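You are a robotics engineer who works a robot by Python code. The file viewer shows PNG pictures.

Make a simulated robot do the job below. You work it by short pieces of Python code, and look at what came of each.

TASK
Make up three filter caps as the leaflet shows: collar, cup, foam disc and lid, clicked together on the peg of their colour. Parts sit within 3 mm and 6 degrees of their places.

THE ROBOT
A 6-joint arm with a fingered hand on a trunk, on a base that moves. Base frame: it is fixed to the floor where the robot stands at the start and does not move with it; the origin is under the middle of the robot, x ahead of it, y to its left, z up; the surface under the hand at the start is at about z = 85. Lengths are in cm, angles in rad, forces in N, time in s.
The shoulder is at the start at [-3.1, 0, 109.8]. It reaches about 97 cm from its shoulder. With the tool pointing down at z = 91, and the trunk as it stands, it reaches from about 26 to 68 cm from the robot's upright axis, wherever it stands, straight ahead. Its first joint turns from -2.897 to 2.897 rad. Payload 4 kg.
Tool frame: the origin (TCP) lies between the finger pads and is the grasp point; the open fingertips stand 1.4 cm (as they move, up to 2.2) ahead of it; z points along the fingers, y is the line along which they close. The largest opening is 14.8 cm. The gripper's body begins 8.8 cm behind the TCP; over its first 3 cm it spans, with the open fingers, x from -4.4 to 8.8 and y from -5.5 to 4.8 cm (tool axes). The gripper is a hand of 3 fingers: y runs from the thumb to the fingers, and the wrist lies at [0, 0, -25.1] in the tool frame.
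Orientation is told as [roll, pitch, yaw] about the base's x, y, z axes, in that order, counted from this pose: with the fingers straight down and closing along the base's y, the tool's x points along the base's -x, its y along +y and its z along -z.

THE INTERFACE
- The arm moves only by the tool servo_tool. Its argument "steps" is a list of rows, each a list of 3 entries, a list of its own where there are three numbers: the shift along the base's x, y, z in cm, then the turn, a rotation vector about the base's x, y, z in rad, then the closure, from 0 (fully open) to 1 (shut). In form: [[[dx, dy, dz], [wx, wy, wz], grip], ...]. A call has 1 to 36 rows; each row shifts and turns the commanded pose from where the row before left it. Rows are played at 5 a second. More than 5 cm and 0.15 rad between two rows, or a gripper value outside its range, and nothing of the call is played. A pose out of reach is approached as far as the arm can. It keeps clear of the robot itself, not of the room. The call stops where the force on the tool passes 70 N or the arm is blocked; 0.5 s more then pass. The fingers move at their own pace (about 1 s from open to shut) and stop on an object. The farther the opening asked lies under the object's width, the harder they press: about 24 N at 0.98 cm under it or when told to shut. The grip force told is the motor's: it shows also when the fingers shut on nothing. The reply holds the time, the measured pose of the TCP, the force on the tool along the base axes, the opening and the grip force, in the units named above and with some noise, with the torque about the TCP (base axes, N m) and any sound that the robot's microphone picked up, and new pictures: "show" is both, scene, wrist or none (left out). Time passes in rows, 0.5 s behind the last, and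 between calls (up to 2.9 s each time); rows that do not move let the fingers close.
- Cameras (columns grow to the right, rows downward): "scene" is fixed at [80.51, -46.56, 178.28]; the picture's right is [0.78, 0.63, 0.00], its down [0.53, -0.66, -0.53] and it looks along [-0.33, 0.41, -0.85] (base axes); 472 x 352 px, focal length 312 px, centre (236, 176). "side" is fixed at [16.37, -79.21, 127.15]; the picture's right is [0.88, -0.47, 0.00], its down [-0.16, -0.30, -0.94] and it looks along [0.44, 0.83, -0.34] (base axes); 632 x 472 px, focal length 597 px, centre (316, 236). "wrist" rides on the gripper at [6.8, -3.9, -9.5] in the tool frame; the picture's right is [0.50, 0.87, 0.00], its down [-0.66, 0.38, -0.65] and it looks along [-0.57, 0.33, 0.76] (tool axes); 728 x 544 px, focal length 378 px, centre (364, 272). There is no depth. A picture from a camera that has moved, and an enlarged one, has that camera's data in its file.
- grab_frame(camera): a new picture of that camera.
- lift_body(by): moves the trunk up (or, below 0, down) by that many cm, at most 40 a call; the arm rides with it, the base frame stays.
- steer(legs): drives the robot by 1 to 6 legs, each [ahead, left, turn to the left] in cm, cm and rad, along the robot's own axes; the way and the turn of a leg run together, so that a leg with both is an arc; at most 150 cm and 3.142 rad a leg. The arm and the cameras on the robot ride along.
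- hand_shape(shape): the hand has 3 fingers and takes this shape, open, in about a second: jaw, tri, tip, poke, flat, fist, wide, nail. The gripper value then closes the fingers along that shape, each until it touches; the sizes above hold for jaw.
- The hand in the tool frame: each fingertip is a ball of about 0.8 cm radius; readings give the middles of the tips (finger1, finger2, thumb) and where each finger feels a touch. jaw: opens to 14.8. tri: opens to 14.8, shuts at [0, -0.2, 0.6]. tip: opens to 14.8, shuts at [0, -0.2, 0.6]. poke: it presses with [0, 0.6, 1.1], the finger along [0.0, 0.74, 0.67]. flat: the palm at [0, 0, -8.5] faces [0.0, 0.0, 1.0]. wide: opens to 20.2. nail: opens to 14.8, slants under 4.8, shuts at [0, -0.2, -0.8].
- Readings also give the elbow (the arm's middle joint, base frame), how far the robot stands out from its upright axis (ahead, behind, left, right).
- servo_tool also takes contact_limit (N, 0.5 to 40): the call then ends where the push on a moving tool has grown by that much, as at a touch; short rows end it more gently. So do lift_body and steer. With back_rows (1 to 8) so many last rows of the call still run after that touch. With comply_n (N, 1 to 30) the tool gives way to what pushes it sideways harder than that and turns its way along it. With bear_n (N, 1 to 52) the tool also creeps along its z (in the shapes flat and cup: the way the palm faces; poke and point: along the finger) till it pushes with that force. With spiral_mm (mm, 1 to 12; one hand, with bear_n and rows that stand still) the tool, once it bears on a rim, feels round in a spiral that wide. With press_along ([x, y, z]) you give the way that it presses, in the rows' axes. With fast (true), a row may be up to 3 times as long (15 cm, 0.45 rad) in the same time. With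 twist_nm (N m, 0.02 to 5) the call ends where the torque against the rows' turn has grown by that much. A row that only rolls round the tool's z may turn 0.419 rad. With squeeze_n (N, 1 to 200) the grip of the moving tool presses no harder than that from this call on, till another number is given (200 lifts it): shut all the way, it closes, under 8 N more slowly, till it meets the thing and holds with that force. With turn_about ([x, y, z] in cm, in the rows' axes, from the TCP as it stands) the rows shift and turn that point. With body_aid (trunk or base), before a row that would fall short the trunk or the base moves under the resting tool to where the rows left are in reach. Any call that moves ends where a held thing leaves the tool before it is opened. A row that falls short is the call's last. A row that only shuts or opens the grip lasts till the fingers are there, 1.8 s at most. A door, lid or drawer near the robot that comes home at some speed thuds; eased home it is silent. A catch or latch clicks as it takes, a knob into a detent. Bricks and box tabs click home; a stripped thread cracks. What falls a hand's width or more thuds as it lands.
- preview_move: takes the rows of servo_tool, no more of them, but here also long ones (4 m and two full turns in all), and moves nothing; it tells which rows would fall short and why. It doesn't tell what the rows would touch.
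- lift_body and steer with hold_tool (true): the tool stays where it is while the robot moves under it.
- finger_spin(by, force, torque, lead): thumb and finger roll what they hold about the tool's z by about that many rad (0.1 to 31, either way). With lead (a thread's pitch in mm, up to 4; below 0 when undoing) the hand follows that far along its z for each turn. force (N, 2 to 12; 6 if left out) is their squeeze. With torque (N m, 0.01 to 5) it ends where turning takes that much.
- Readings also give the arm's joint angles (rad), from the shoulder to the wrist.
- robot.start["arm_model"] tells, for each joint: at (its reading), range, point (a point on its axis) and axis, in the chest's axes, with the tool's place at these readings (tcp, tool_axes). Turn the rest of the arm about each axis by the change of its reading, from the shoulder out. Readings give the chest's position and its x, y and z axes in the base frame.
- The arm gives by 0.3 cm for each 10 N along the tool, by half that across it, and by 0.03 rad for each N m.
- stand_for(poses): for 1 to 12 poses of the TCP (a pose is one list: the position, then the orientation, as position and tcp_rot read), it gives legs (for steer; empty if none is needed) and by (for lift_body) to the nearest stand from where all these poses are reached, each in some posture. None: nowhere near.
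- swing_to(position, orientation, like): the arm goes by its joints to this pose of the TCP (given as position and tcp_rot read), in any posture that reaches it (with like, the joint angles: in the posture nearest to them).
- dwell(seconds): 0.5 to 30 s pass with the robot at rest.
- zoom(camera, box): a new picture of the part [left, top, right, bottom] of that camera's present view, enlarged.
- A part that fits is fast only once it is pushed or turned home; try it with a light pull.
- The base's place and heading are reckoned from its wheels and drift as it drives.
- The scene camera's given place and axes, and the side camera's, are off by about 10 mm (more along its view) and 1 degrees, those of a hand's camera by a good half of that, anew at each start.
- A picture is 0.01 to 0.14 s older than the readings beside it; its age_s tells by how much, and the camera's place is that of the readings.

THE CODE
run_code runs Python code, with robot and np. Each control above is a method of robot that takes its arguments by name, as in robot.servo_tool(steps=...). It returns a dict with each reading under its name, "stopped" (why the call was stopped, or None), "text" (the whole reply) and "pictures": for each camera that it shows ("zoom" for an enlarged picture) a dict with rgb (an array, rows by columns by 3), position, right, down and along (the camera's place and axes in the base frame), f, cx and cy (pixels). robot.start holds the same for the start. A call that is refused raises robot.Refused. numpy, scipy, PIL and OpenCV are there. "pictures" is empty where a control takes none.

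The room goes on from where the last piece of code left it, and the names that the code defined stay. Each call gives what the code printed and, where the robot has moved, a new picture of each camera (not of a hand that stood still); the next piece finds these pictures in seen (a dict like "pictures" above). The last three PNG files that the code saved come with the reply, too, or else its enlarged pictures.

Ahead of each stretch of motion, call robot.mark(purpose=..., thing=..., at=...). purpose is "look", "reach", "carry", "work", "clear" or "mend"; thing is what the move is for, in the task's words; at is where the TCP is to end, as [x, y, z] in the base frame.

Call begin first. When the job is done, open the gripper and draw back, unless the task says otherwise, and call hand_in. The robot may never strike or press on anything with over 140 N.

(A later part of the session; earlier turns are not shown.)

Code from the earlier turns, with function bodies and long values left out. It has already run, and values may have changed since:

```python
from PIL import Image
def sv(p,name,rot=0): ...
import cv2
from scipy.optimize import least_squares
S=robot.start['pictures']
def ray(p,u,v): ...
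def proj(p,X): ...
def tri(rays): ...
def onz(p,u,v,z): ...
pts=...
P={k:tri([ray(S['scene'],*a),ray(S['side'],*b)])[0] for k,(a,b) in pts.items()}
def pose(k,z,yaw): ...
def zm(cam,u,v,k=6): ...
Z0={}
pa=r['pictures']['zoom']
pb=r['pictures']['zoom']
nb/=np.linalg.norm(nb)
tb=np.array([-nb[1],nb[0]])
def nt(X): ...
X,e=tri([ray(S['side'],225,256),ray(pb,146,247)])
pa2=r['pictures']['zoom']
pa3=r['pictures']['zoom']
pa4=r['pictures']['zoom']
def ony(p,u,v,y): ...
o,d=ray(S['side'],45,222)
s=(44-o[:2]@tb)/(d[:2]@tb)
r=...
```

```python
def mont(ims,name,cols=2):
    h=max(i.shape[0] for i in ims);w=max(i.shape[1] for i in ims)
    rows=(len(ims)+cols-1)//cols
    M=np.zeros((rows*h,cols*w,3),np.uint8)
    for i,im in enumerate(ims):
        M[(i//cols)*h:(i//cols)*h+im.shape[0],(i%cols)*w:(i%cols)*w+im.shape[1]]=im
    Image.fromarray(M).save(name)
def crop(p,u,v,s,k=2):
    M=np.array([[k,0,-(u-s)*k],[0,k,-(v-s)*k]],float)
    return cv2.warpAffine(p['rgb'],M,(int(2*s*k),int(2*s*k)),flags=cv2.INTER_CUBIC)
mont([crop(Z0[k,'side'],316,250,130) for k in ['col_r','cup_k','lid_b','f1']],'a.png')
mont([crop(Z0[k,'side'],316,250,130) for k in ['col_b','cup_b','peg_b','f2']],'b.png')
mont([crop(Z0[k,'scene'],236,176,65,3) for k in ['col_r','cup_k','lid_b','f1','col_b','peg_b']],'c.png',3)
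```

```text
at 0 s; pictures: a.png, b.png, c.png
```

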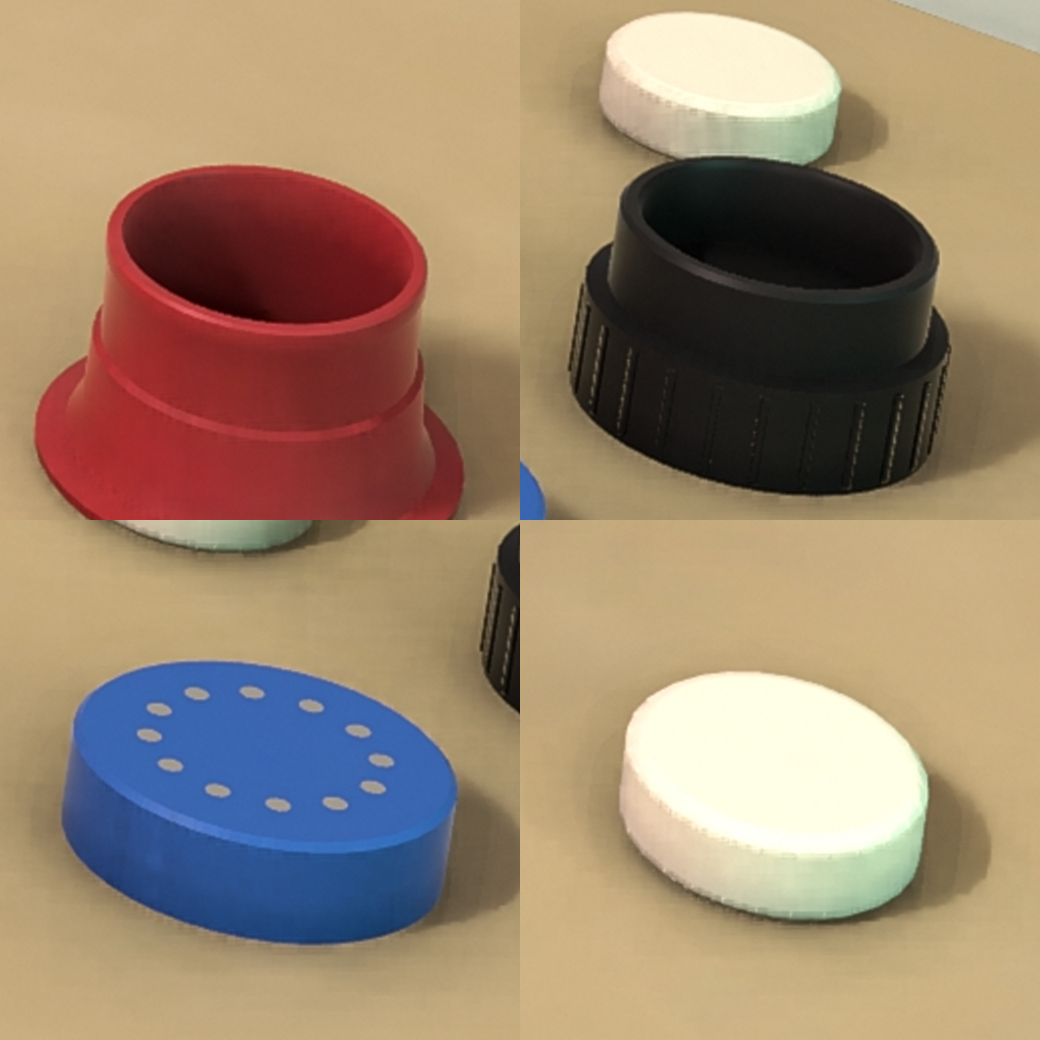

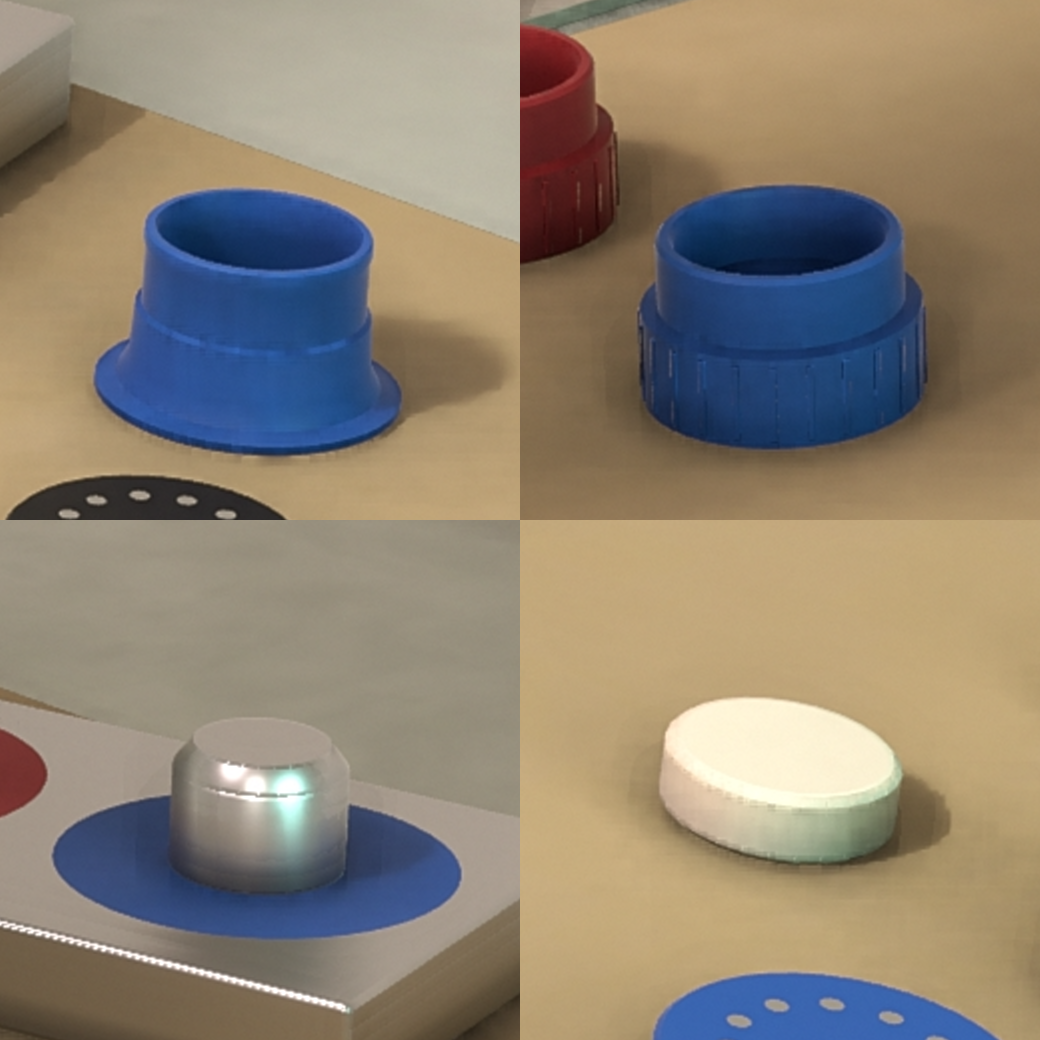

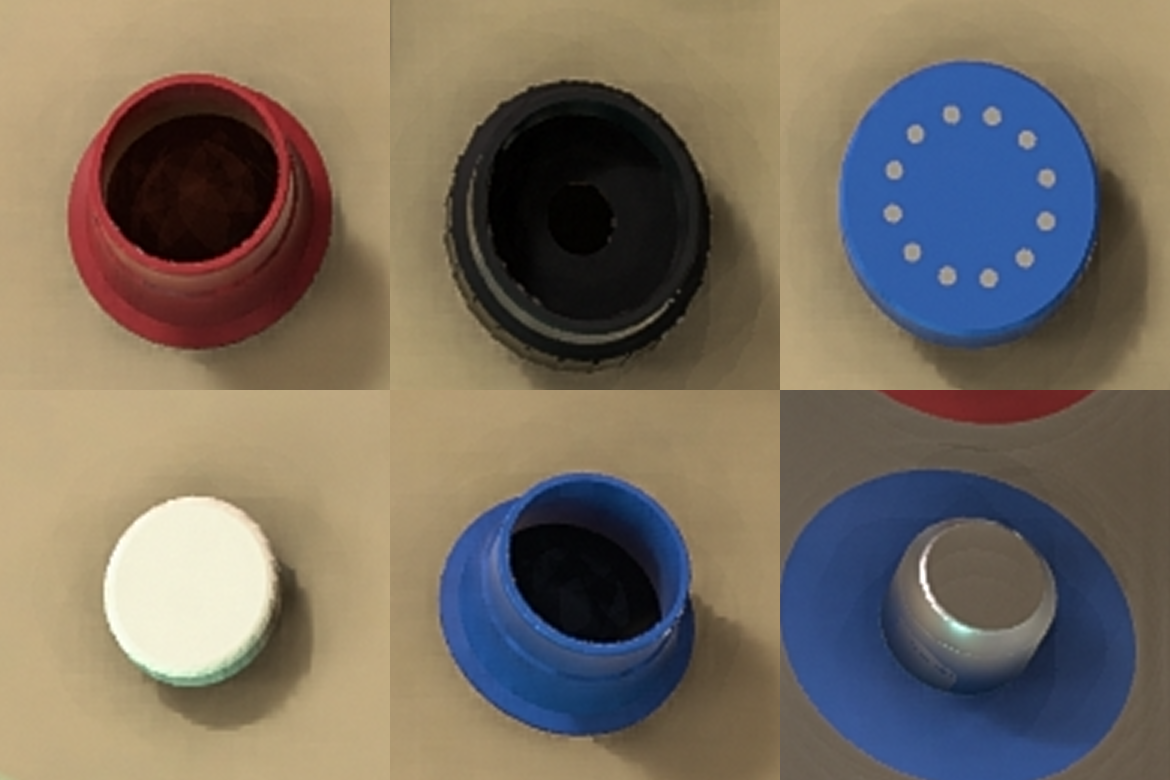

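```python
lib = r'''
import numpy as np, cv2
from scipy.spatial.transform import Rotation as Rot
from scipy.ndimage import map_coordinates, gaussian_filter, gaussian_filter1d
def camR(p):
    R=np.stack([p['right'],p['down'],p['along']],1).astype(float)
    U,_,V=np.linalg.svd(R);return U@V
def corr(p,c):
    R=camR(p);q=dict(p)
    q['position']=p['position']+R@c[:3]
    R2=R@Rot.from_rotvec(c[3:6]).as_matrix()
    q['right'],q['down'],q['along']=R2.T
    return q
def proj(p,X):
    X=np.asarray(X,float)-p['position'];z=X@p['along']
    return np.stack([p['cx']+p['f']*(X@p['right'])/z,p['cy']+p['f']*(X@p['down'])/z],-1)
def feat(rgb,col):
    a=rgb.astype(float)+6;R,G,B=a[...,0],a[...,1],a[...,2]
    if col=='r': f=(R-G)/(R+G)*2.2
    elif col=='b': f=(B-R)/(B+R)*1.4
    elif col=='k': f=-np.sqrt((R+G+B)/3/160)*1.6
    elif col=='w': f=(B/R)*1.5+(R+G+B)/3/160
    else: f=(R+G+B)/3/100
    return gaussian_filter(f,0.7)
def circ(C,r,z,th,A=None):
    L=np.stack([r*np.cos(th),r*np.sin(th),z+0*th],-1)
    if A is not None: L=L@A.T
    return np.asarray(C)+L
TH=np.linspace(0,2*np.pi,72,endpoint=False)
def outline(p,C,prof,use,A=None):
    """samples (circle index, angle) that lie on the outer silhouette, with their normals"""
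    th=np.linspace(0,2*np.pi,180,endpoint=False)
    cs=[proj(p,circ(C,r,z,th,A)) for r,z in prof]
    hulls=[cv2.convexHull(np.vstack([cs[i],cs[min(i+1,len(cs)-1)]]).astype(np.float32)) for i in range(max(1,len(cs)-1))]
    out=[]
    for i in use:
        r,z=prof[i]
        uv=proj(p,circ(C,r,z,TH,A));uv2=proj(p,circ(C,r,z,TH+1e-3,A));c=proj(p,circ(C,0,z,TH[:1],A))[0]
        for j in range(len(TH)):
            t=uv2[j]-uv[j];n=np.array([t[1],-t[0]]);n/=np.linalg.norm(n)
            if n@(uv[j]-c)<0:n=-n
            q=uv[j]+n*0.4
            if all(cv2.pointPolygonTest(h,(float(q[0]),float(q[1])),False)<0 for h in hulls):
                out.append((i,TH[j],uv[j],n))
    return out
def edges(F,samples,w,minq=0.04):
    res=[];s=np.arange(-w-2,w+2.01,0.5);H,W=F.shape
    for i,th,uv,n in samples:
        t=np.array([-n[1],n[0]])
        P=uv[None,None]+s[:,None,None]*n+np.array([-1.,0,1.])[None,:,None]*t-0.5
        if P[...,0].min()<1 or P[...,1].min()<1 or P[...,0].max()>W-2 or P[...,1].max()>H-2: continue
        v=map_coordinates(F,[P[...,1],P[...,0]],order=1).mean(1)
        g=-np.gradient(gaussian_filter1d(v,1.2))*2
        k=4+np.argmax(g[4:-4])
        if g[k]<minq or k in(4,len(g)-5): continue
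        d=0.5*(g[k-1]-g[k+1])/(g[k-1]-2*g[k]+g[k+1]-1e-12)
        res.append((i,th,uv+n*(s[k]+0.5*d),n))
    return res
def draw(p,C,prof,E=None,k=2,A=None,half=None):
    uv=np.vstack([proj(p,circ(C,r,z,TH,A)) for r,z in prof]);c=(uv.min(0)+uv.max(0))/2
    s=half or np.abs(uv-c).max()*1.25;k=200/s
    M=np.array([[k,0,-(c[0]-s-0.5)*k-0.5],[0,k,-(c[1]-s-0.5)*k-0.5]])
    im=cv2.warpAffine(p['rgb'],M,(400,400),flags=cv2.INTER_CUBIC)
    T=lambda q:((q-(c-s))*k-0.5)
    for q in T(uv): cv2.circle(im,(int(round(q[0])),int(round(q[1]))),0,(0,255,0),-1)
    if E:
        for e in E:
            q=T(e[2]);cv2.circle(im,(int(round(q[0])),int(round(q[1]))),1,(255,255,0),-1)
    return im
'''
open('vis.py','w').write(lib);exec(lib)
D=dict(col_rf=2.25,col_hf=0.15,col_rn=1.68,col_h=2.95,cup_r1=2.12,cup_h1=1.4,cup_r2=1.82,cup_h=2.5,lid_r=2.15,lid_h=1.3,f_r=1.45,f_h=0.85,disk_r=3.1,blk=2.0,zb=85.0)
def prof(kind,D):
    if kind=='col': return [(D['col_rf'],0),(D['col_rf'],D['col_hf']),(1.95,0.3),(1.75,1.0),(D['col_rn']+.04,1.6),(D['col_rn'],D['col_h']-0.05)],[0,1,5]
    if kind=='cup': return [(D['cup_r1'],0),(D['cup_r1'],D['cup_h1']),(D['cup_r2'],D['cup_h1']+.01),(D['cup_r2'],D['cup_h']-0.05)],[0,1,3]
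    if kind=='lid': return [(D['lid_r'],0),(D['lid_r'],D['lid_h']-0.05)],[0,1]
    if kind=='f': return [(D['f_r'],0.05),(D['f_r'],D['f_h']-0.1)],[0,1]
    if kind=='peg': return [(D['disk_r'],D['blk'])],[0]
def kc(k): return ('f','w') if k[0]=='f' else tuple(k.split('_'))
# first: each view alone, centre on its own ray, to check sizes
FE={}
def getF(key,p,col):
    if (key,col) not in FE: FE[key,col]=feat(p['rgb'],col)
    return FE[key,col]
ims=[]
C0={}
for (k,cam),p in Z0.items():
    kind,col=kc(k);pr,use=prof(kind,D)
    F=getF((k,cam,0),p,col)
    top={'col':2.9,'cup':2.5,'lid':1.3,'f':0.8,'peg':4.1}[kind]
    if cam=='wrist': uv={'cup_b':(160,102),'cup_r':(256,136),'peg_b':(108,318),'peg_r':(172,318),'peg_k':(235,319)}[k]
    else: uv=pts[k][0 if cam=='scene' else 1]
    C=onz(S[cam],*uv,85+top);C[2]=85
    for w in [22,12,6,4]:
        E=edges(F,outline(p,C,pr,use),w)
        def rs(x):
            X=np.array([circ([x[0],x[1],85],*pr[e[0]],np.array([e[1]]))[0] for e in E])
            return ((proj(p,X)-np.array([e[2] for e in E]))*np.array([e[3] for e in E])).sum(1)
        s=least_squares(rs,C[:2],loss='cauchy',f_scale=w/4);C[:2]=s.x
    C0[k,cam]=C.copy()
    print(k,cam,C.round(2),len(E),np.median(np.abs(s.fun)).round(2))
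    ims.append(draw(p,C,pr,E))
mont(ims[0:12],'a.png',4);mont(ims[12:24],'b.png',4);mont(ims[24:],'c.png',4)
```

```text
lid_r scene [64.33 -8.17 85.  ] 45 0.66
lid_r side [64.98 -8.68 85.  ] 30 0.57
lid_k scene [ 71.51 -10.15  85.  ] 51 0.63
lid_k side [ 71.42 -11.09  85.  ] 33 0.49
lid_b scene [ 73.3  -31.16  85.  ] 38 0.36
lid_b side [ 73.21 -31.57  85.  ] 27 0.55
col_r scene [ 60.21 -30.96  85.  ] 82 0.94
col_r side [ 60.34 -30.84  85.  ] 35 0.45
col_k scene [ 73.04 -17.97  85.  ] 80 0.9
col_k side [ 72.44 -19.    85.  ] 37 0.43
col_b scene [77.17 -5.11 85.  ] 75 0.67
col_b side [76.77 -6.66 85.  ] 39 0.53
cup_r scene [46.72 13.57 85.  ] 53 0.72
cup_r side [47.54 13.43 85.  ] 40 0.59
cup_b scene [48.48  5.82 85.  ] 56 0.71
cup_b side [49.62  6.   85.  ] 42 1.33
cup_k scene [ 80.24 -31.05  85.  ] 40 0.71
cup_k side [ 80.09 -31.6   85.  ] 36 1.5
f1 scene [ 60.07 -38.96  85.  ] 61 0.95
f1 side [ 60.   -38.92  85.  ] 45 0.65
f2 scene [ 78.53 -25.25  85.  ] 64 1.21
f2 side [ 78.46 -25.66  85.  ] 54 0.54
f3 scene [ 85.25 -25.58  85.  ] 79 2.12
f3 side [ 85.01 -26.38  85.  ] 51 0.36
peg_k scene [68.3  19.19 85.  ] 72 0.94
peg_k side [69.1  17.91 85.  ] 66 0.4
peg_r scene [71.85 12.69 85.  ] 72 1.0
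peg_r side [72.42 11.4  85.  ] 63 0.3
peg_b scene [75.39  6.17 85.  ] 72 1.25
peg_b side [75.74  4.9  85.  ] 61 0.33
cup_b wrist [50.24  3.79 85.  ] 30 0.88
cup_r wrist [48.47 11.66 85.  ] 28 0.61
peg_b wrist [78.17  3.8  85.  ] 29 0.41
peg_r wrist [74.51 10.48 85.  ] 30 0.5
peg_k wrist [70.86 17.13 85.  ] 29 0.63
at 0 s; pictures: a.png, b.png, c.png
```

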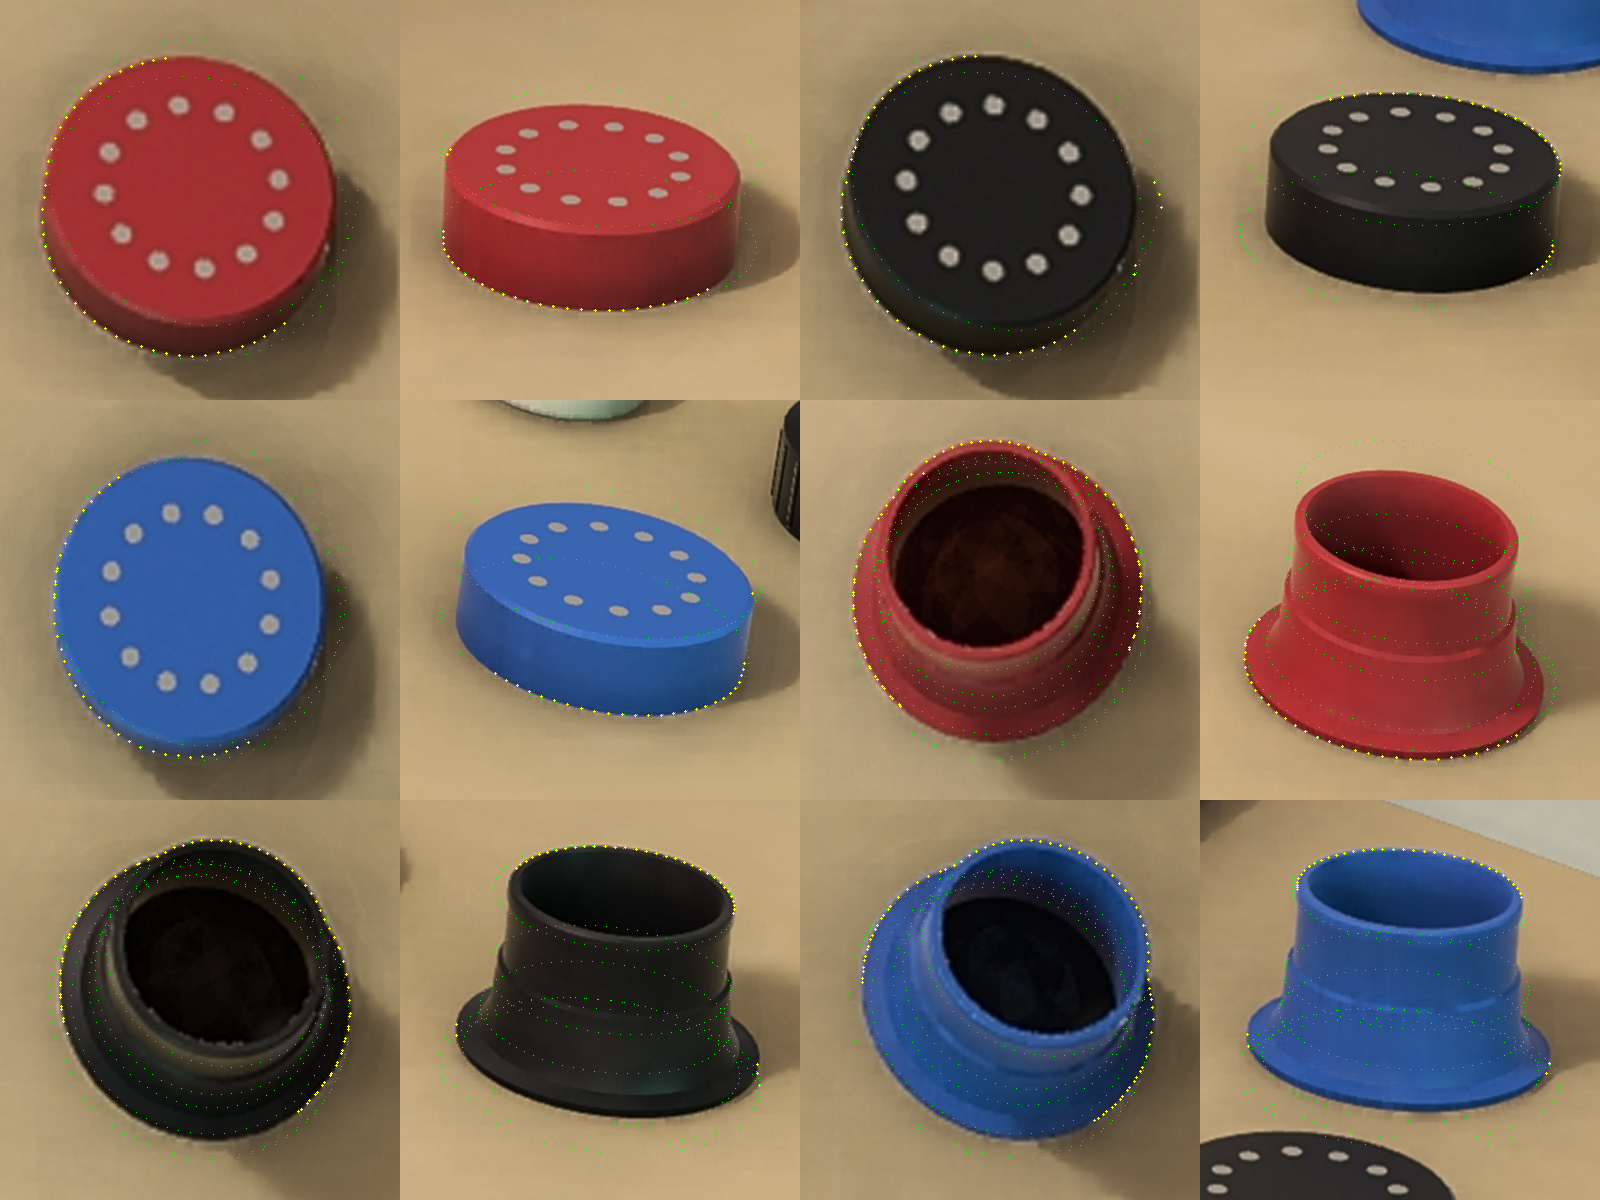

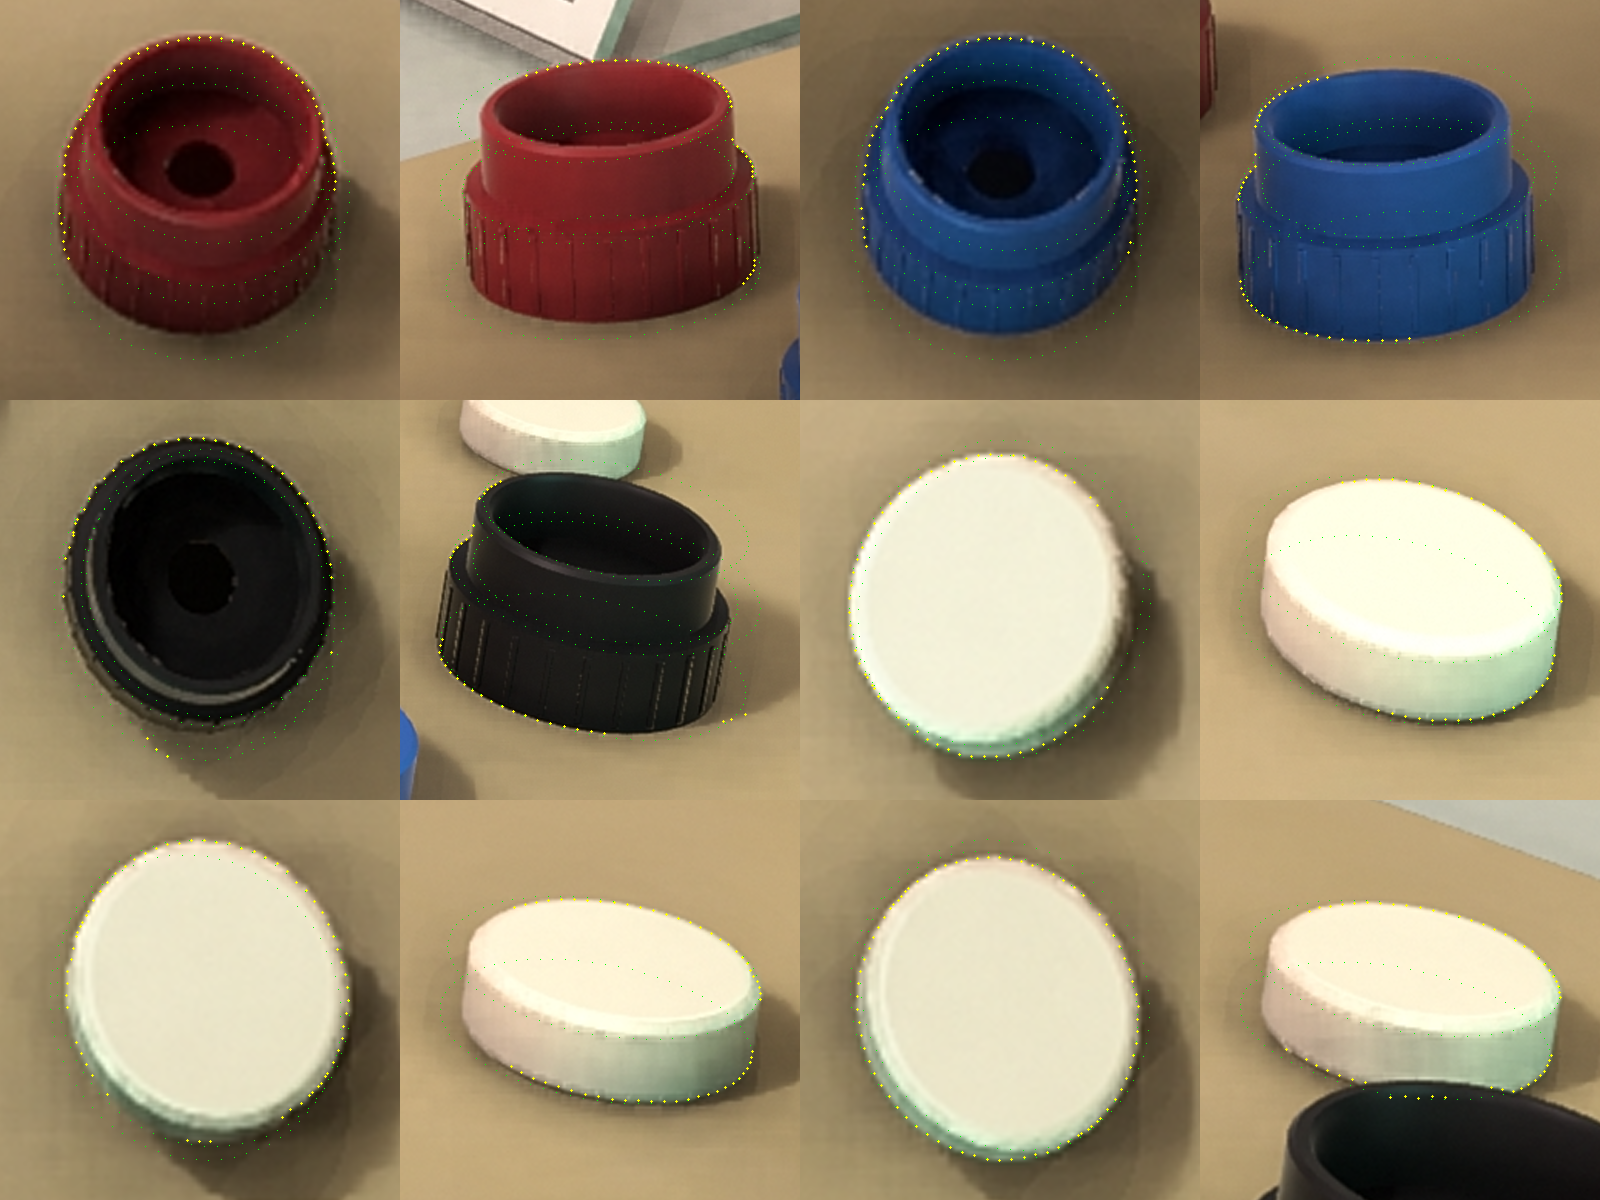

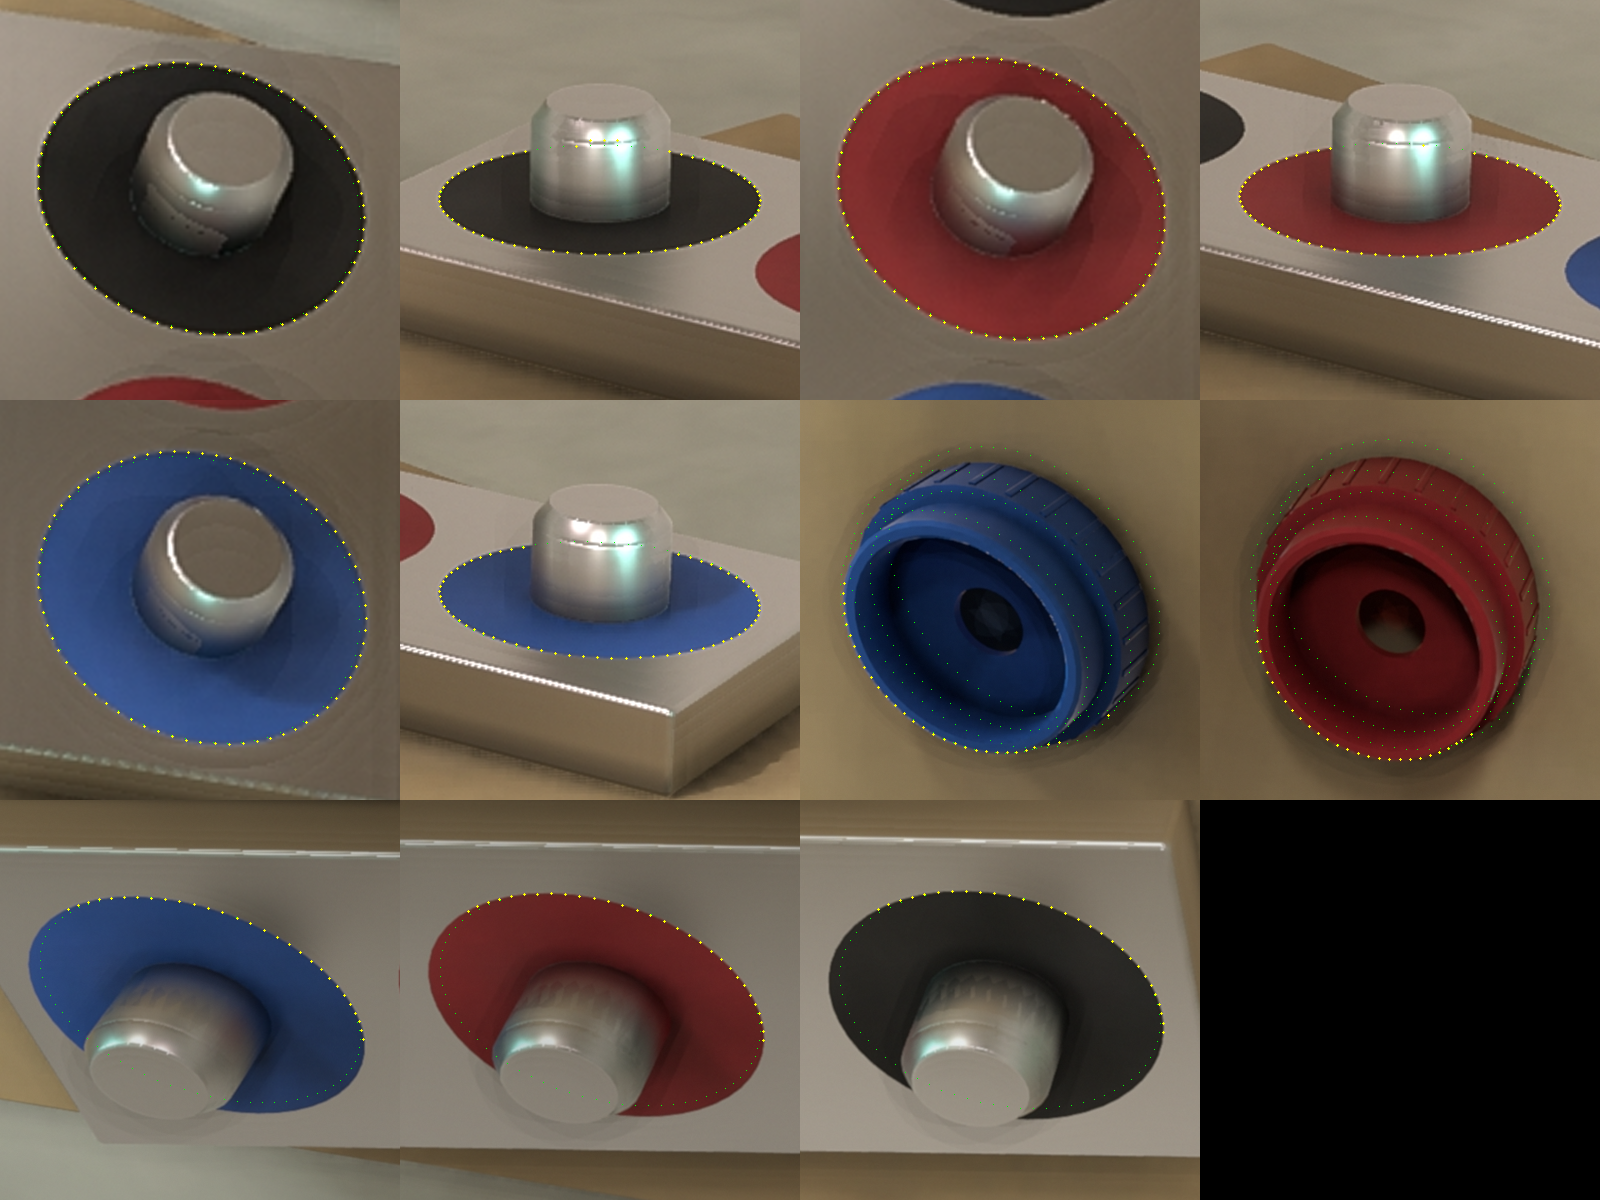

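```python
D.update(col_rf=2.15,col_hf=0.12,col_rn=1.58,col_h=2.75,cup_r1=1.95,cup_h1=1.25,cup_r2=1.68,cup_h=2.3,lid_r=1.98,lid_h=1.25,f_r=1.38,f_h=0.8,disk_r=3.1)
def prof(kind,D):
    if kind=='col': return [(D['col_rf'],0),(D['col_rf'],D['col_hf']),(1.86,0.25),(1.68,0.8),(D['col_rn']+.04,1.5),(D['col_rn'],D['col_h']-0.05)],[0,1,5]
    if kind=='cup': return [(D['cup_r1'],0),(D['cup_r1'],D['cup_h1']),(D['cup_r2'],D['cup_h1']+.01),(D['cup_r2'],D['cup_h']-0.05)],[0,1,3]
    if kind=='lid': return [(D['lid_r'],0),(D['lid_r'],D['lid_h']-0.05)],[0,1]
    if kind=='f': return [(D['f_r'],0.05),(D['f_r'],D['f_h']-0.1)],[0,1]
    if kind=='peg': return [(D['disk_r'],D['blk'])],[0]
def samples(p,C,kind,D,sc=1.0,A=None):
    pr,use=prof(kind,D)
    if kind=='peg': pr=[(pr[0][0]*sc,pr[0][1])]
    else: pr=[(r*sc,z*sc) for r,z in pr]
    s=outline(p,C,pr,use,A)
    if kind=='peg':
        h=cv2.convexHull(np.vstack([proj(p,circ(C,1.55,D['blk']+z,TH)) for z in (0,2.3)]).astype(np.float32))
        s=[e for e in s if cv2.pointPolygonTest(h,(float(e[2][0]),float(e[2][1])),False)<0]
    return s
def pack(E): return (np.array([e[0] for e in E]),np.array([e[1] for e in E]),np.array([e[2] for e in E]),np.array([e[3] for e in E]))
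def resid(p,C,pr,Ep,A=None):
    i,th,uv,n=Ep;pr=np.array(pr)
    X=circ(C,pr[i,0],pr[i,1],th,A)
    return ((proj(p,X)-uv)*n).sum(1)
def fit1(p,F,kind,C,ws=(22,14,8,5,4),free_scale=True):
    C=np.array(C,float);sc=1.0
    pr0=np.array(prof(kind,D)[0])
    PR=lambda s:(pr0*[s,1] if kind=='peg' else pr0*s)
    for w in ws:
        E=edges(F,samples(p,C,kind,D,sc),w);Ep=pack(E)
        s=least_squares(lambda x:np.r_[resid(p,[x[0],x[1],C[2]],PR(x[2]),Ep),(x[2]-1)*(10 if free_scale else 1e4)],[C[0],C[1],sc],loss='soft_l1',f_scale=w/6)
        C[:2]=s.x[:2];sc=s.x[2]
    return C,sc,E,np.median(np.abs(s.fun)),PR(sc)
OBS=[];ims=[]
for (k,cam),p in Z0.items():
    kind,col=kc(k)
    F=getF((k,cam,0),p,col)
    C,sc,E,m,pr=fit1(p,F,kind,C0[k,cam])
    print(k,cam,C.round(2),round(sc,3),len(E),m.round(2))
    OBS.append(dict(k=k,cam=cam,p=p,F=F,Ep=pack(E),ep=0))
    ims.append(draw(p,C,pr,E))
mont(ims[0:12],'a.png',4);mont(ims[12:24],'b.png',4);mont(ims[24:],'c.png',4)
```

```text
lid_r scene [64.26 -8.35 85.  ] 1.007 76 0.08
lid_r side [64.77 -8.79 85.  ] 0.989 77 0.39
lid_k scene [ 71.42 -10.31  85.  ] 1.011 78 0.1
lid_k side [ 71.74 -10.96  85.  ] 0.989 77 0.31
lid_b scene [ 73.24 -31.33  85.  ] 1.011 79 0.23
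lid_b side [ 73.11 -31.77  85.  ] 0.99 76 0.45
col_r scene [ 60.06 -30.85  85.  ] 1.004 109 0.23
col_r side [ 60.16 -30.95  85.  ] 0.965 77 0.82
col_k scene [ 72.99 -17.77  85.  ] 1.005 107 0.41
col_k side [ 73.11 -18.41  85.  ] 0.96 83 0.78
col_b scene [77.15 -4.86 85.  ] 1.002 105 0.5
col_b side [77.43 -5.83 85.  ] 0.954 87 0.81
cup_r scene [46.51 13.81 85.  ] 1.005 90 0.13
cup_r side [47.84 13.81 85.  ] 1.011 92 0.55
cup_b scene [48.29  6.05 85.  ] 1.008 88 0.11
cup_b side [49.44  6.07 85.  ] 1.013 92 0.54
cup_k scene [ 80.09 -30.84  85.  ] 0.989 78 0.52
cup_k side [ 79.92 -31.47  85.  ] 1.006 89 0.53
f1 scene [ 60.01 -39.06  85.  ] 0.978 79 0.24
f1 side [ 60.11 -38.96  85.  ] 1.0 76 0.78
f2 scene [ 78.53 -25.09  85.  ] 0.968 80 0.5
f2 side [ 78.58 -25.7   85.  ] 0.999 77 0.97
f3 scene [ 85.28 -25.66  85.  ] 0.989 80 0.13
f3 side [ 85.18 -26.38  85.  ] 0.992 74 0.84
peg_k scene [68.31 19.23 85.  ] 1.021 65 0.14
peg_k side [69.1  17.91 85.  ] 1.0 60 0.42
peg_r scene [71.86 12.73 85.  ] 1.021 72 0.1
peg_r side [72.42 11.4  85.  ] 0.996 60 0.43
peg_b scene [75.4   6.23 85.  ] 1.024 72 0.1
peg_b side [75.73  4.89 85.  ] 0.995 59 0.37
cup_b wrist [50.41  3.75 85.  ] 1.036 83 0.5
cup_r wrist [48.63 11.66 85.  ] 1.034 81 0.35
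peg_b wrist [78.37  3.76 85.  ] 1.051 60 0.48
peg_r wrist [74.7  10.45 85.  ] 1.049 60 0.43
peg_k wrist [71.04 17.12 85.  ] 1.049 59 0.41
at 0 s; pictures: a.png, b.png, c.png
```

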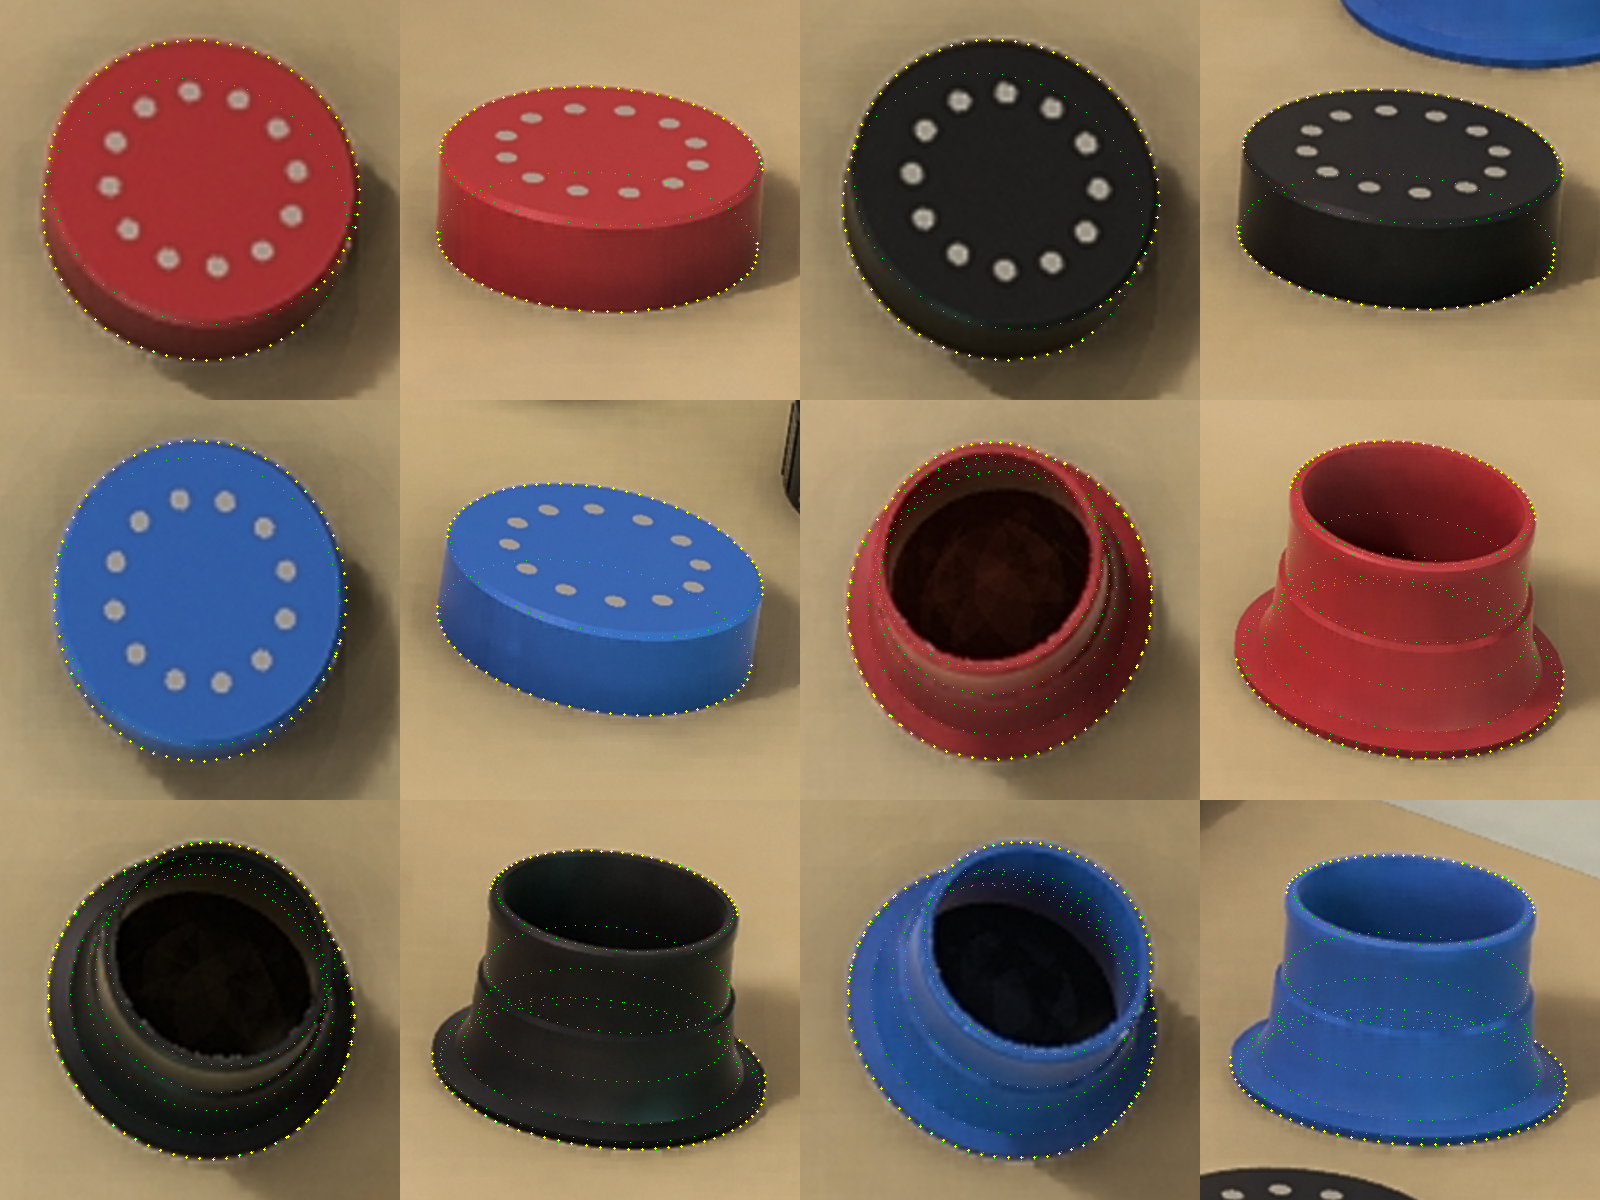

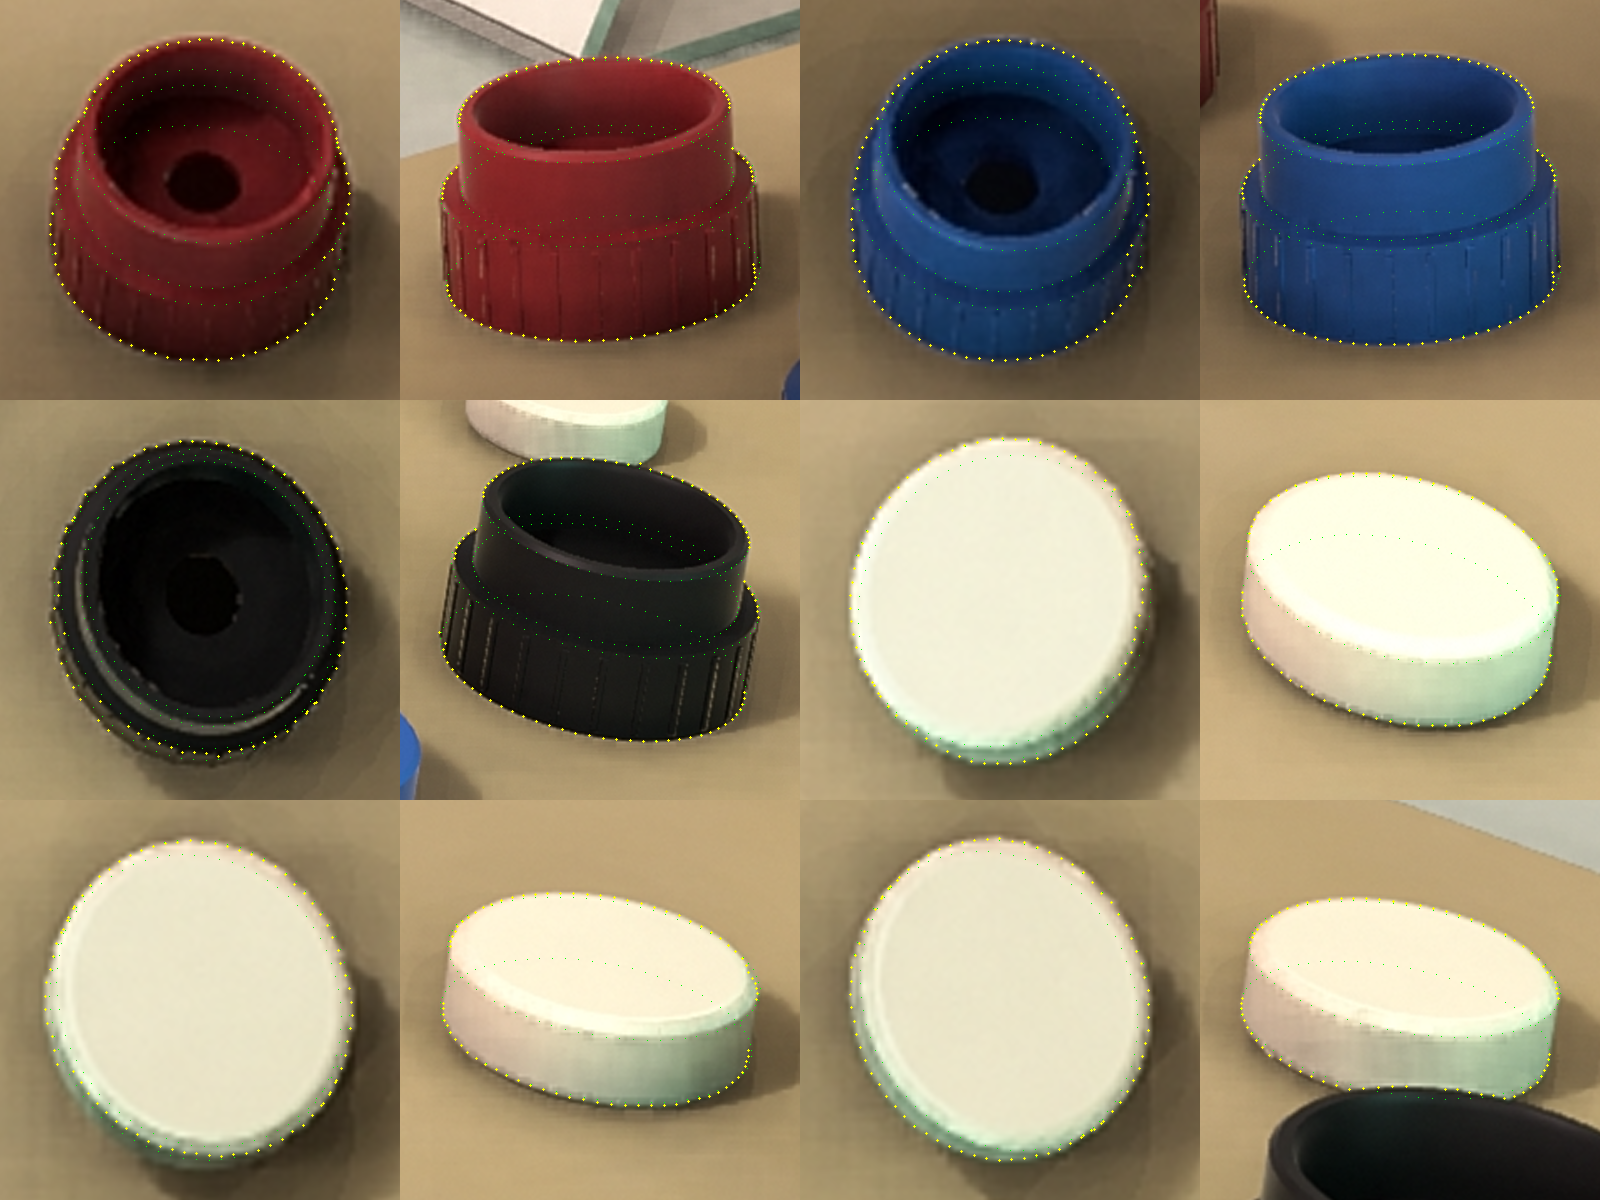

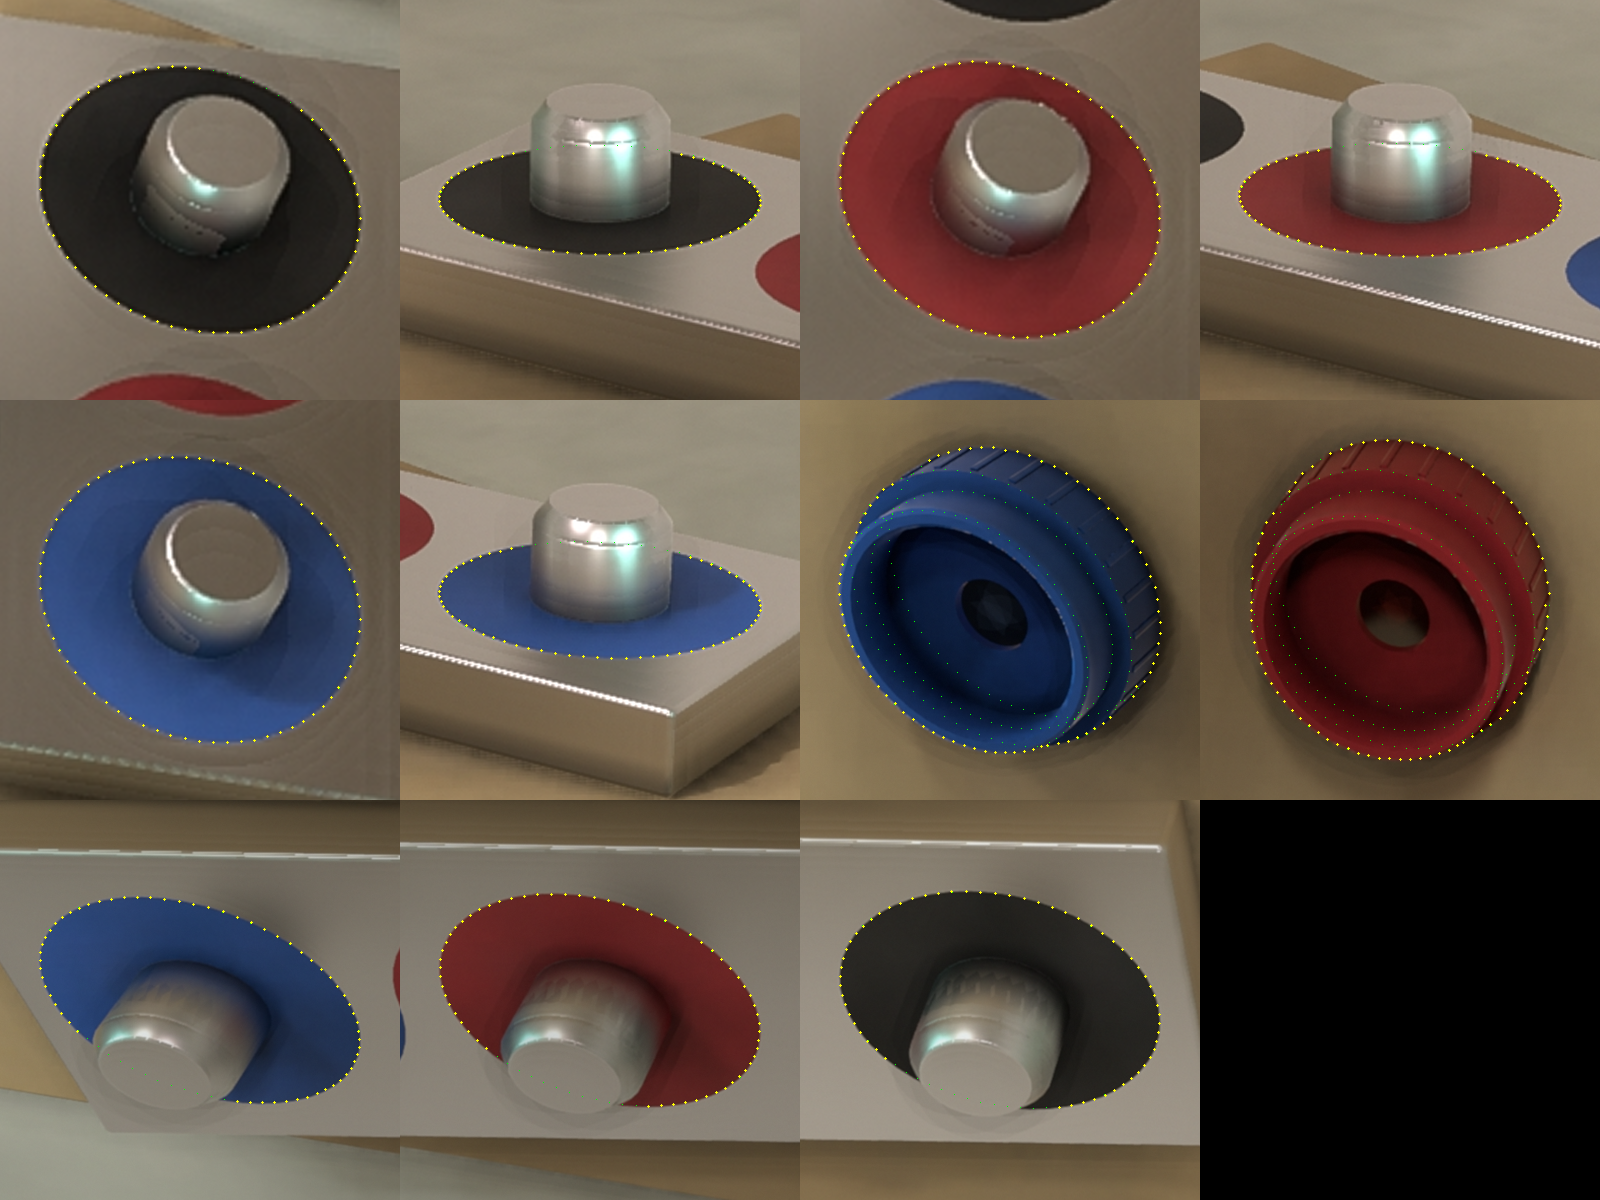

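```python
R0=np.array([[-1,0,0],[0,1,0],[0,0,-1.]])
def toolR(rpy): return Rot.from_euler('xyz',rpy).as_matrix()@R0
def tipsW(r): return np.array(r['position'])+np.array(r['fingertips'])@toolR(r['tcp_rot']).T
st=robot.start
TW=tipsW(st);print(TW)
H0={}
ims=[]
for cam in ['scene','side']:
    for j,X in enumerate(list(TW)+[np.array(st['position'])+[0,0,17]]):
        uv=proj(S[cam],X);p=zm(cam,*uv);H0[cam,j]=p
        q=proj(p,X);s=55 if cam=='scene' else 100
        if j==3: s*=2
        im=crop(p,q[0],q[1],s,200/s).copy();cv2.drawMarker(im,(200,200),(255,0,0),cv2.MARKER_CROSS,14,1);ims.append(im)
mont(ims,'a.png',4)
ims=[]
for j,X in enumerate(TW):
    uv=proj(S['wrist'],X);print(uv);p=zm('wrist',*uv,k=3);H0['wrist',j]=p
    im=p['rgb'].copy();q=proj(p,X);cv2.drawMarker(im,(int(q[0]),int(q[1])),(255,0,0),cv2.MARKER_CROSS,14,1);ims.append(im)
mont(ims,'b.png',2)
```

```text
[[ 32.40348711  21.58710856 109.9271103 ]
 [ 46.6134829   21.53289854 109.96290028]
 [ 39.51114999   9.25999474 109.90999031]]
[635.9141476  129.30760417]
[365.92195337 386.47858495]
[103.35743054 127.68295183]
at 0 s; pictures: a.png, b.png
```

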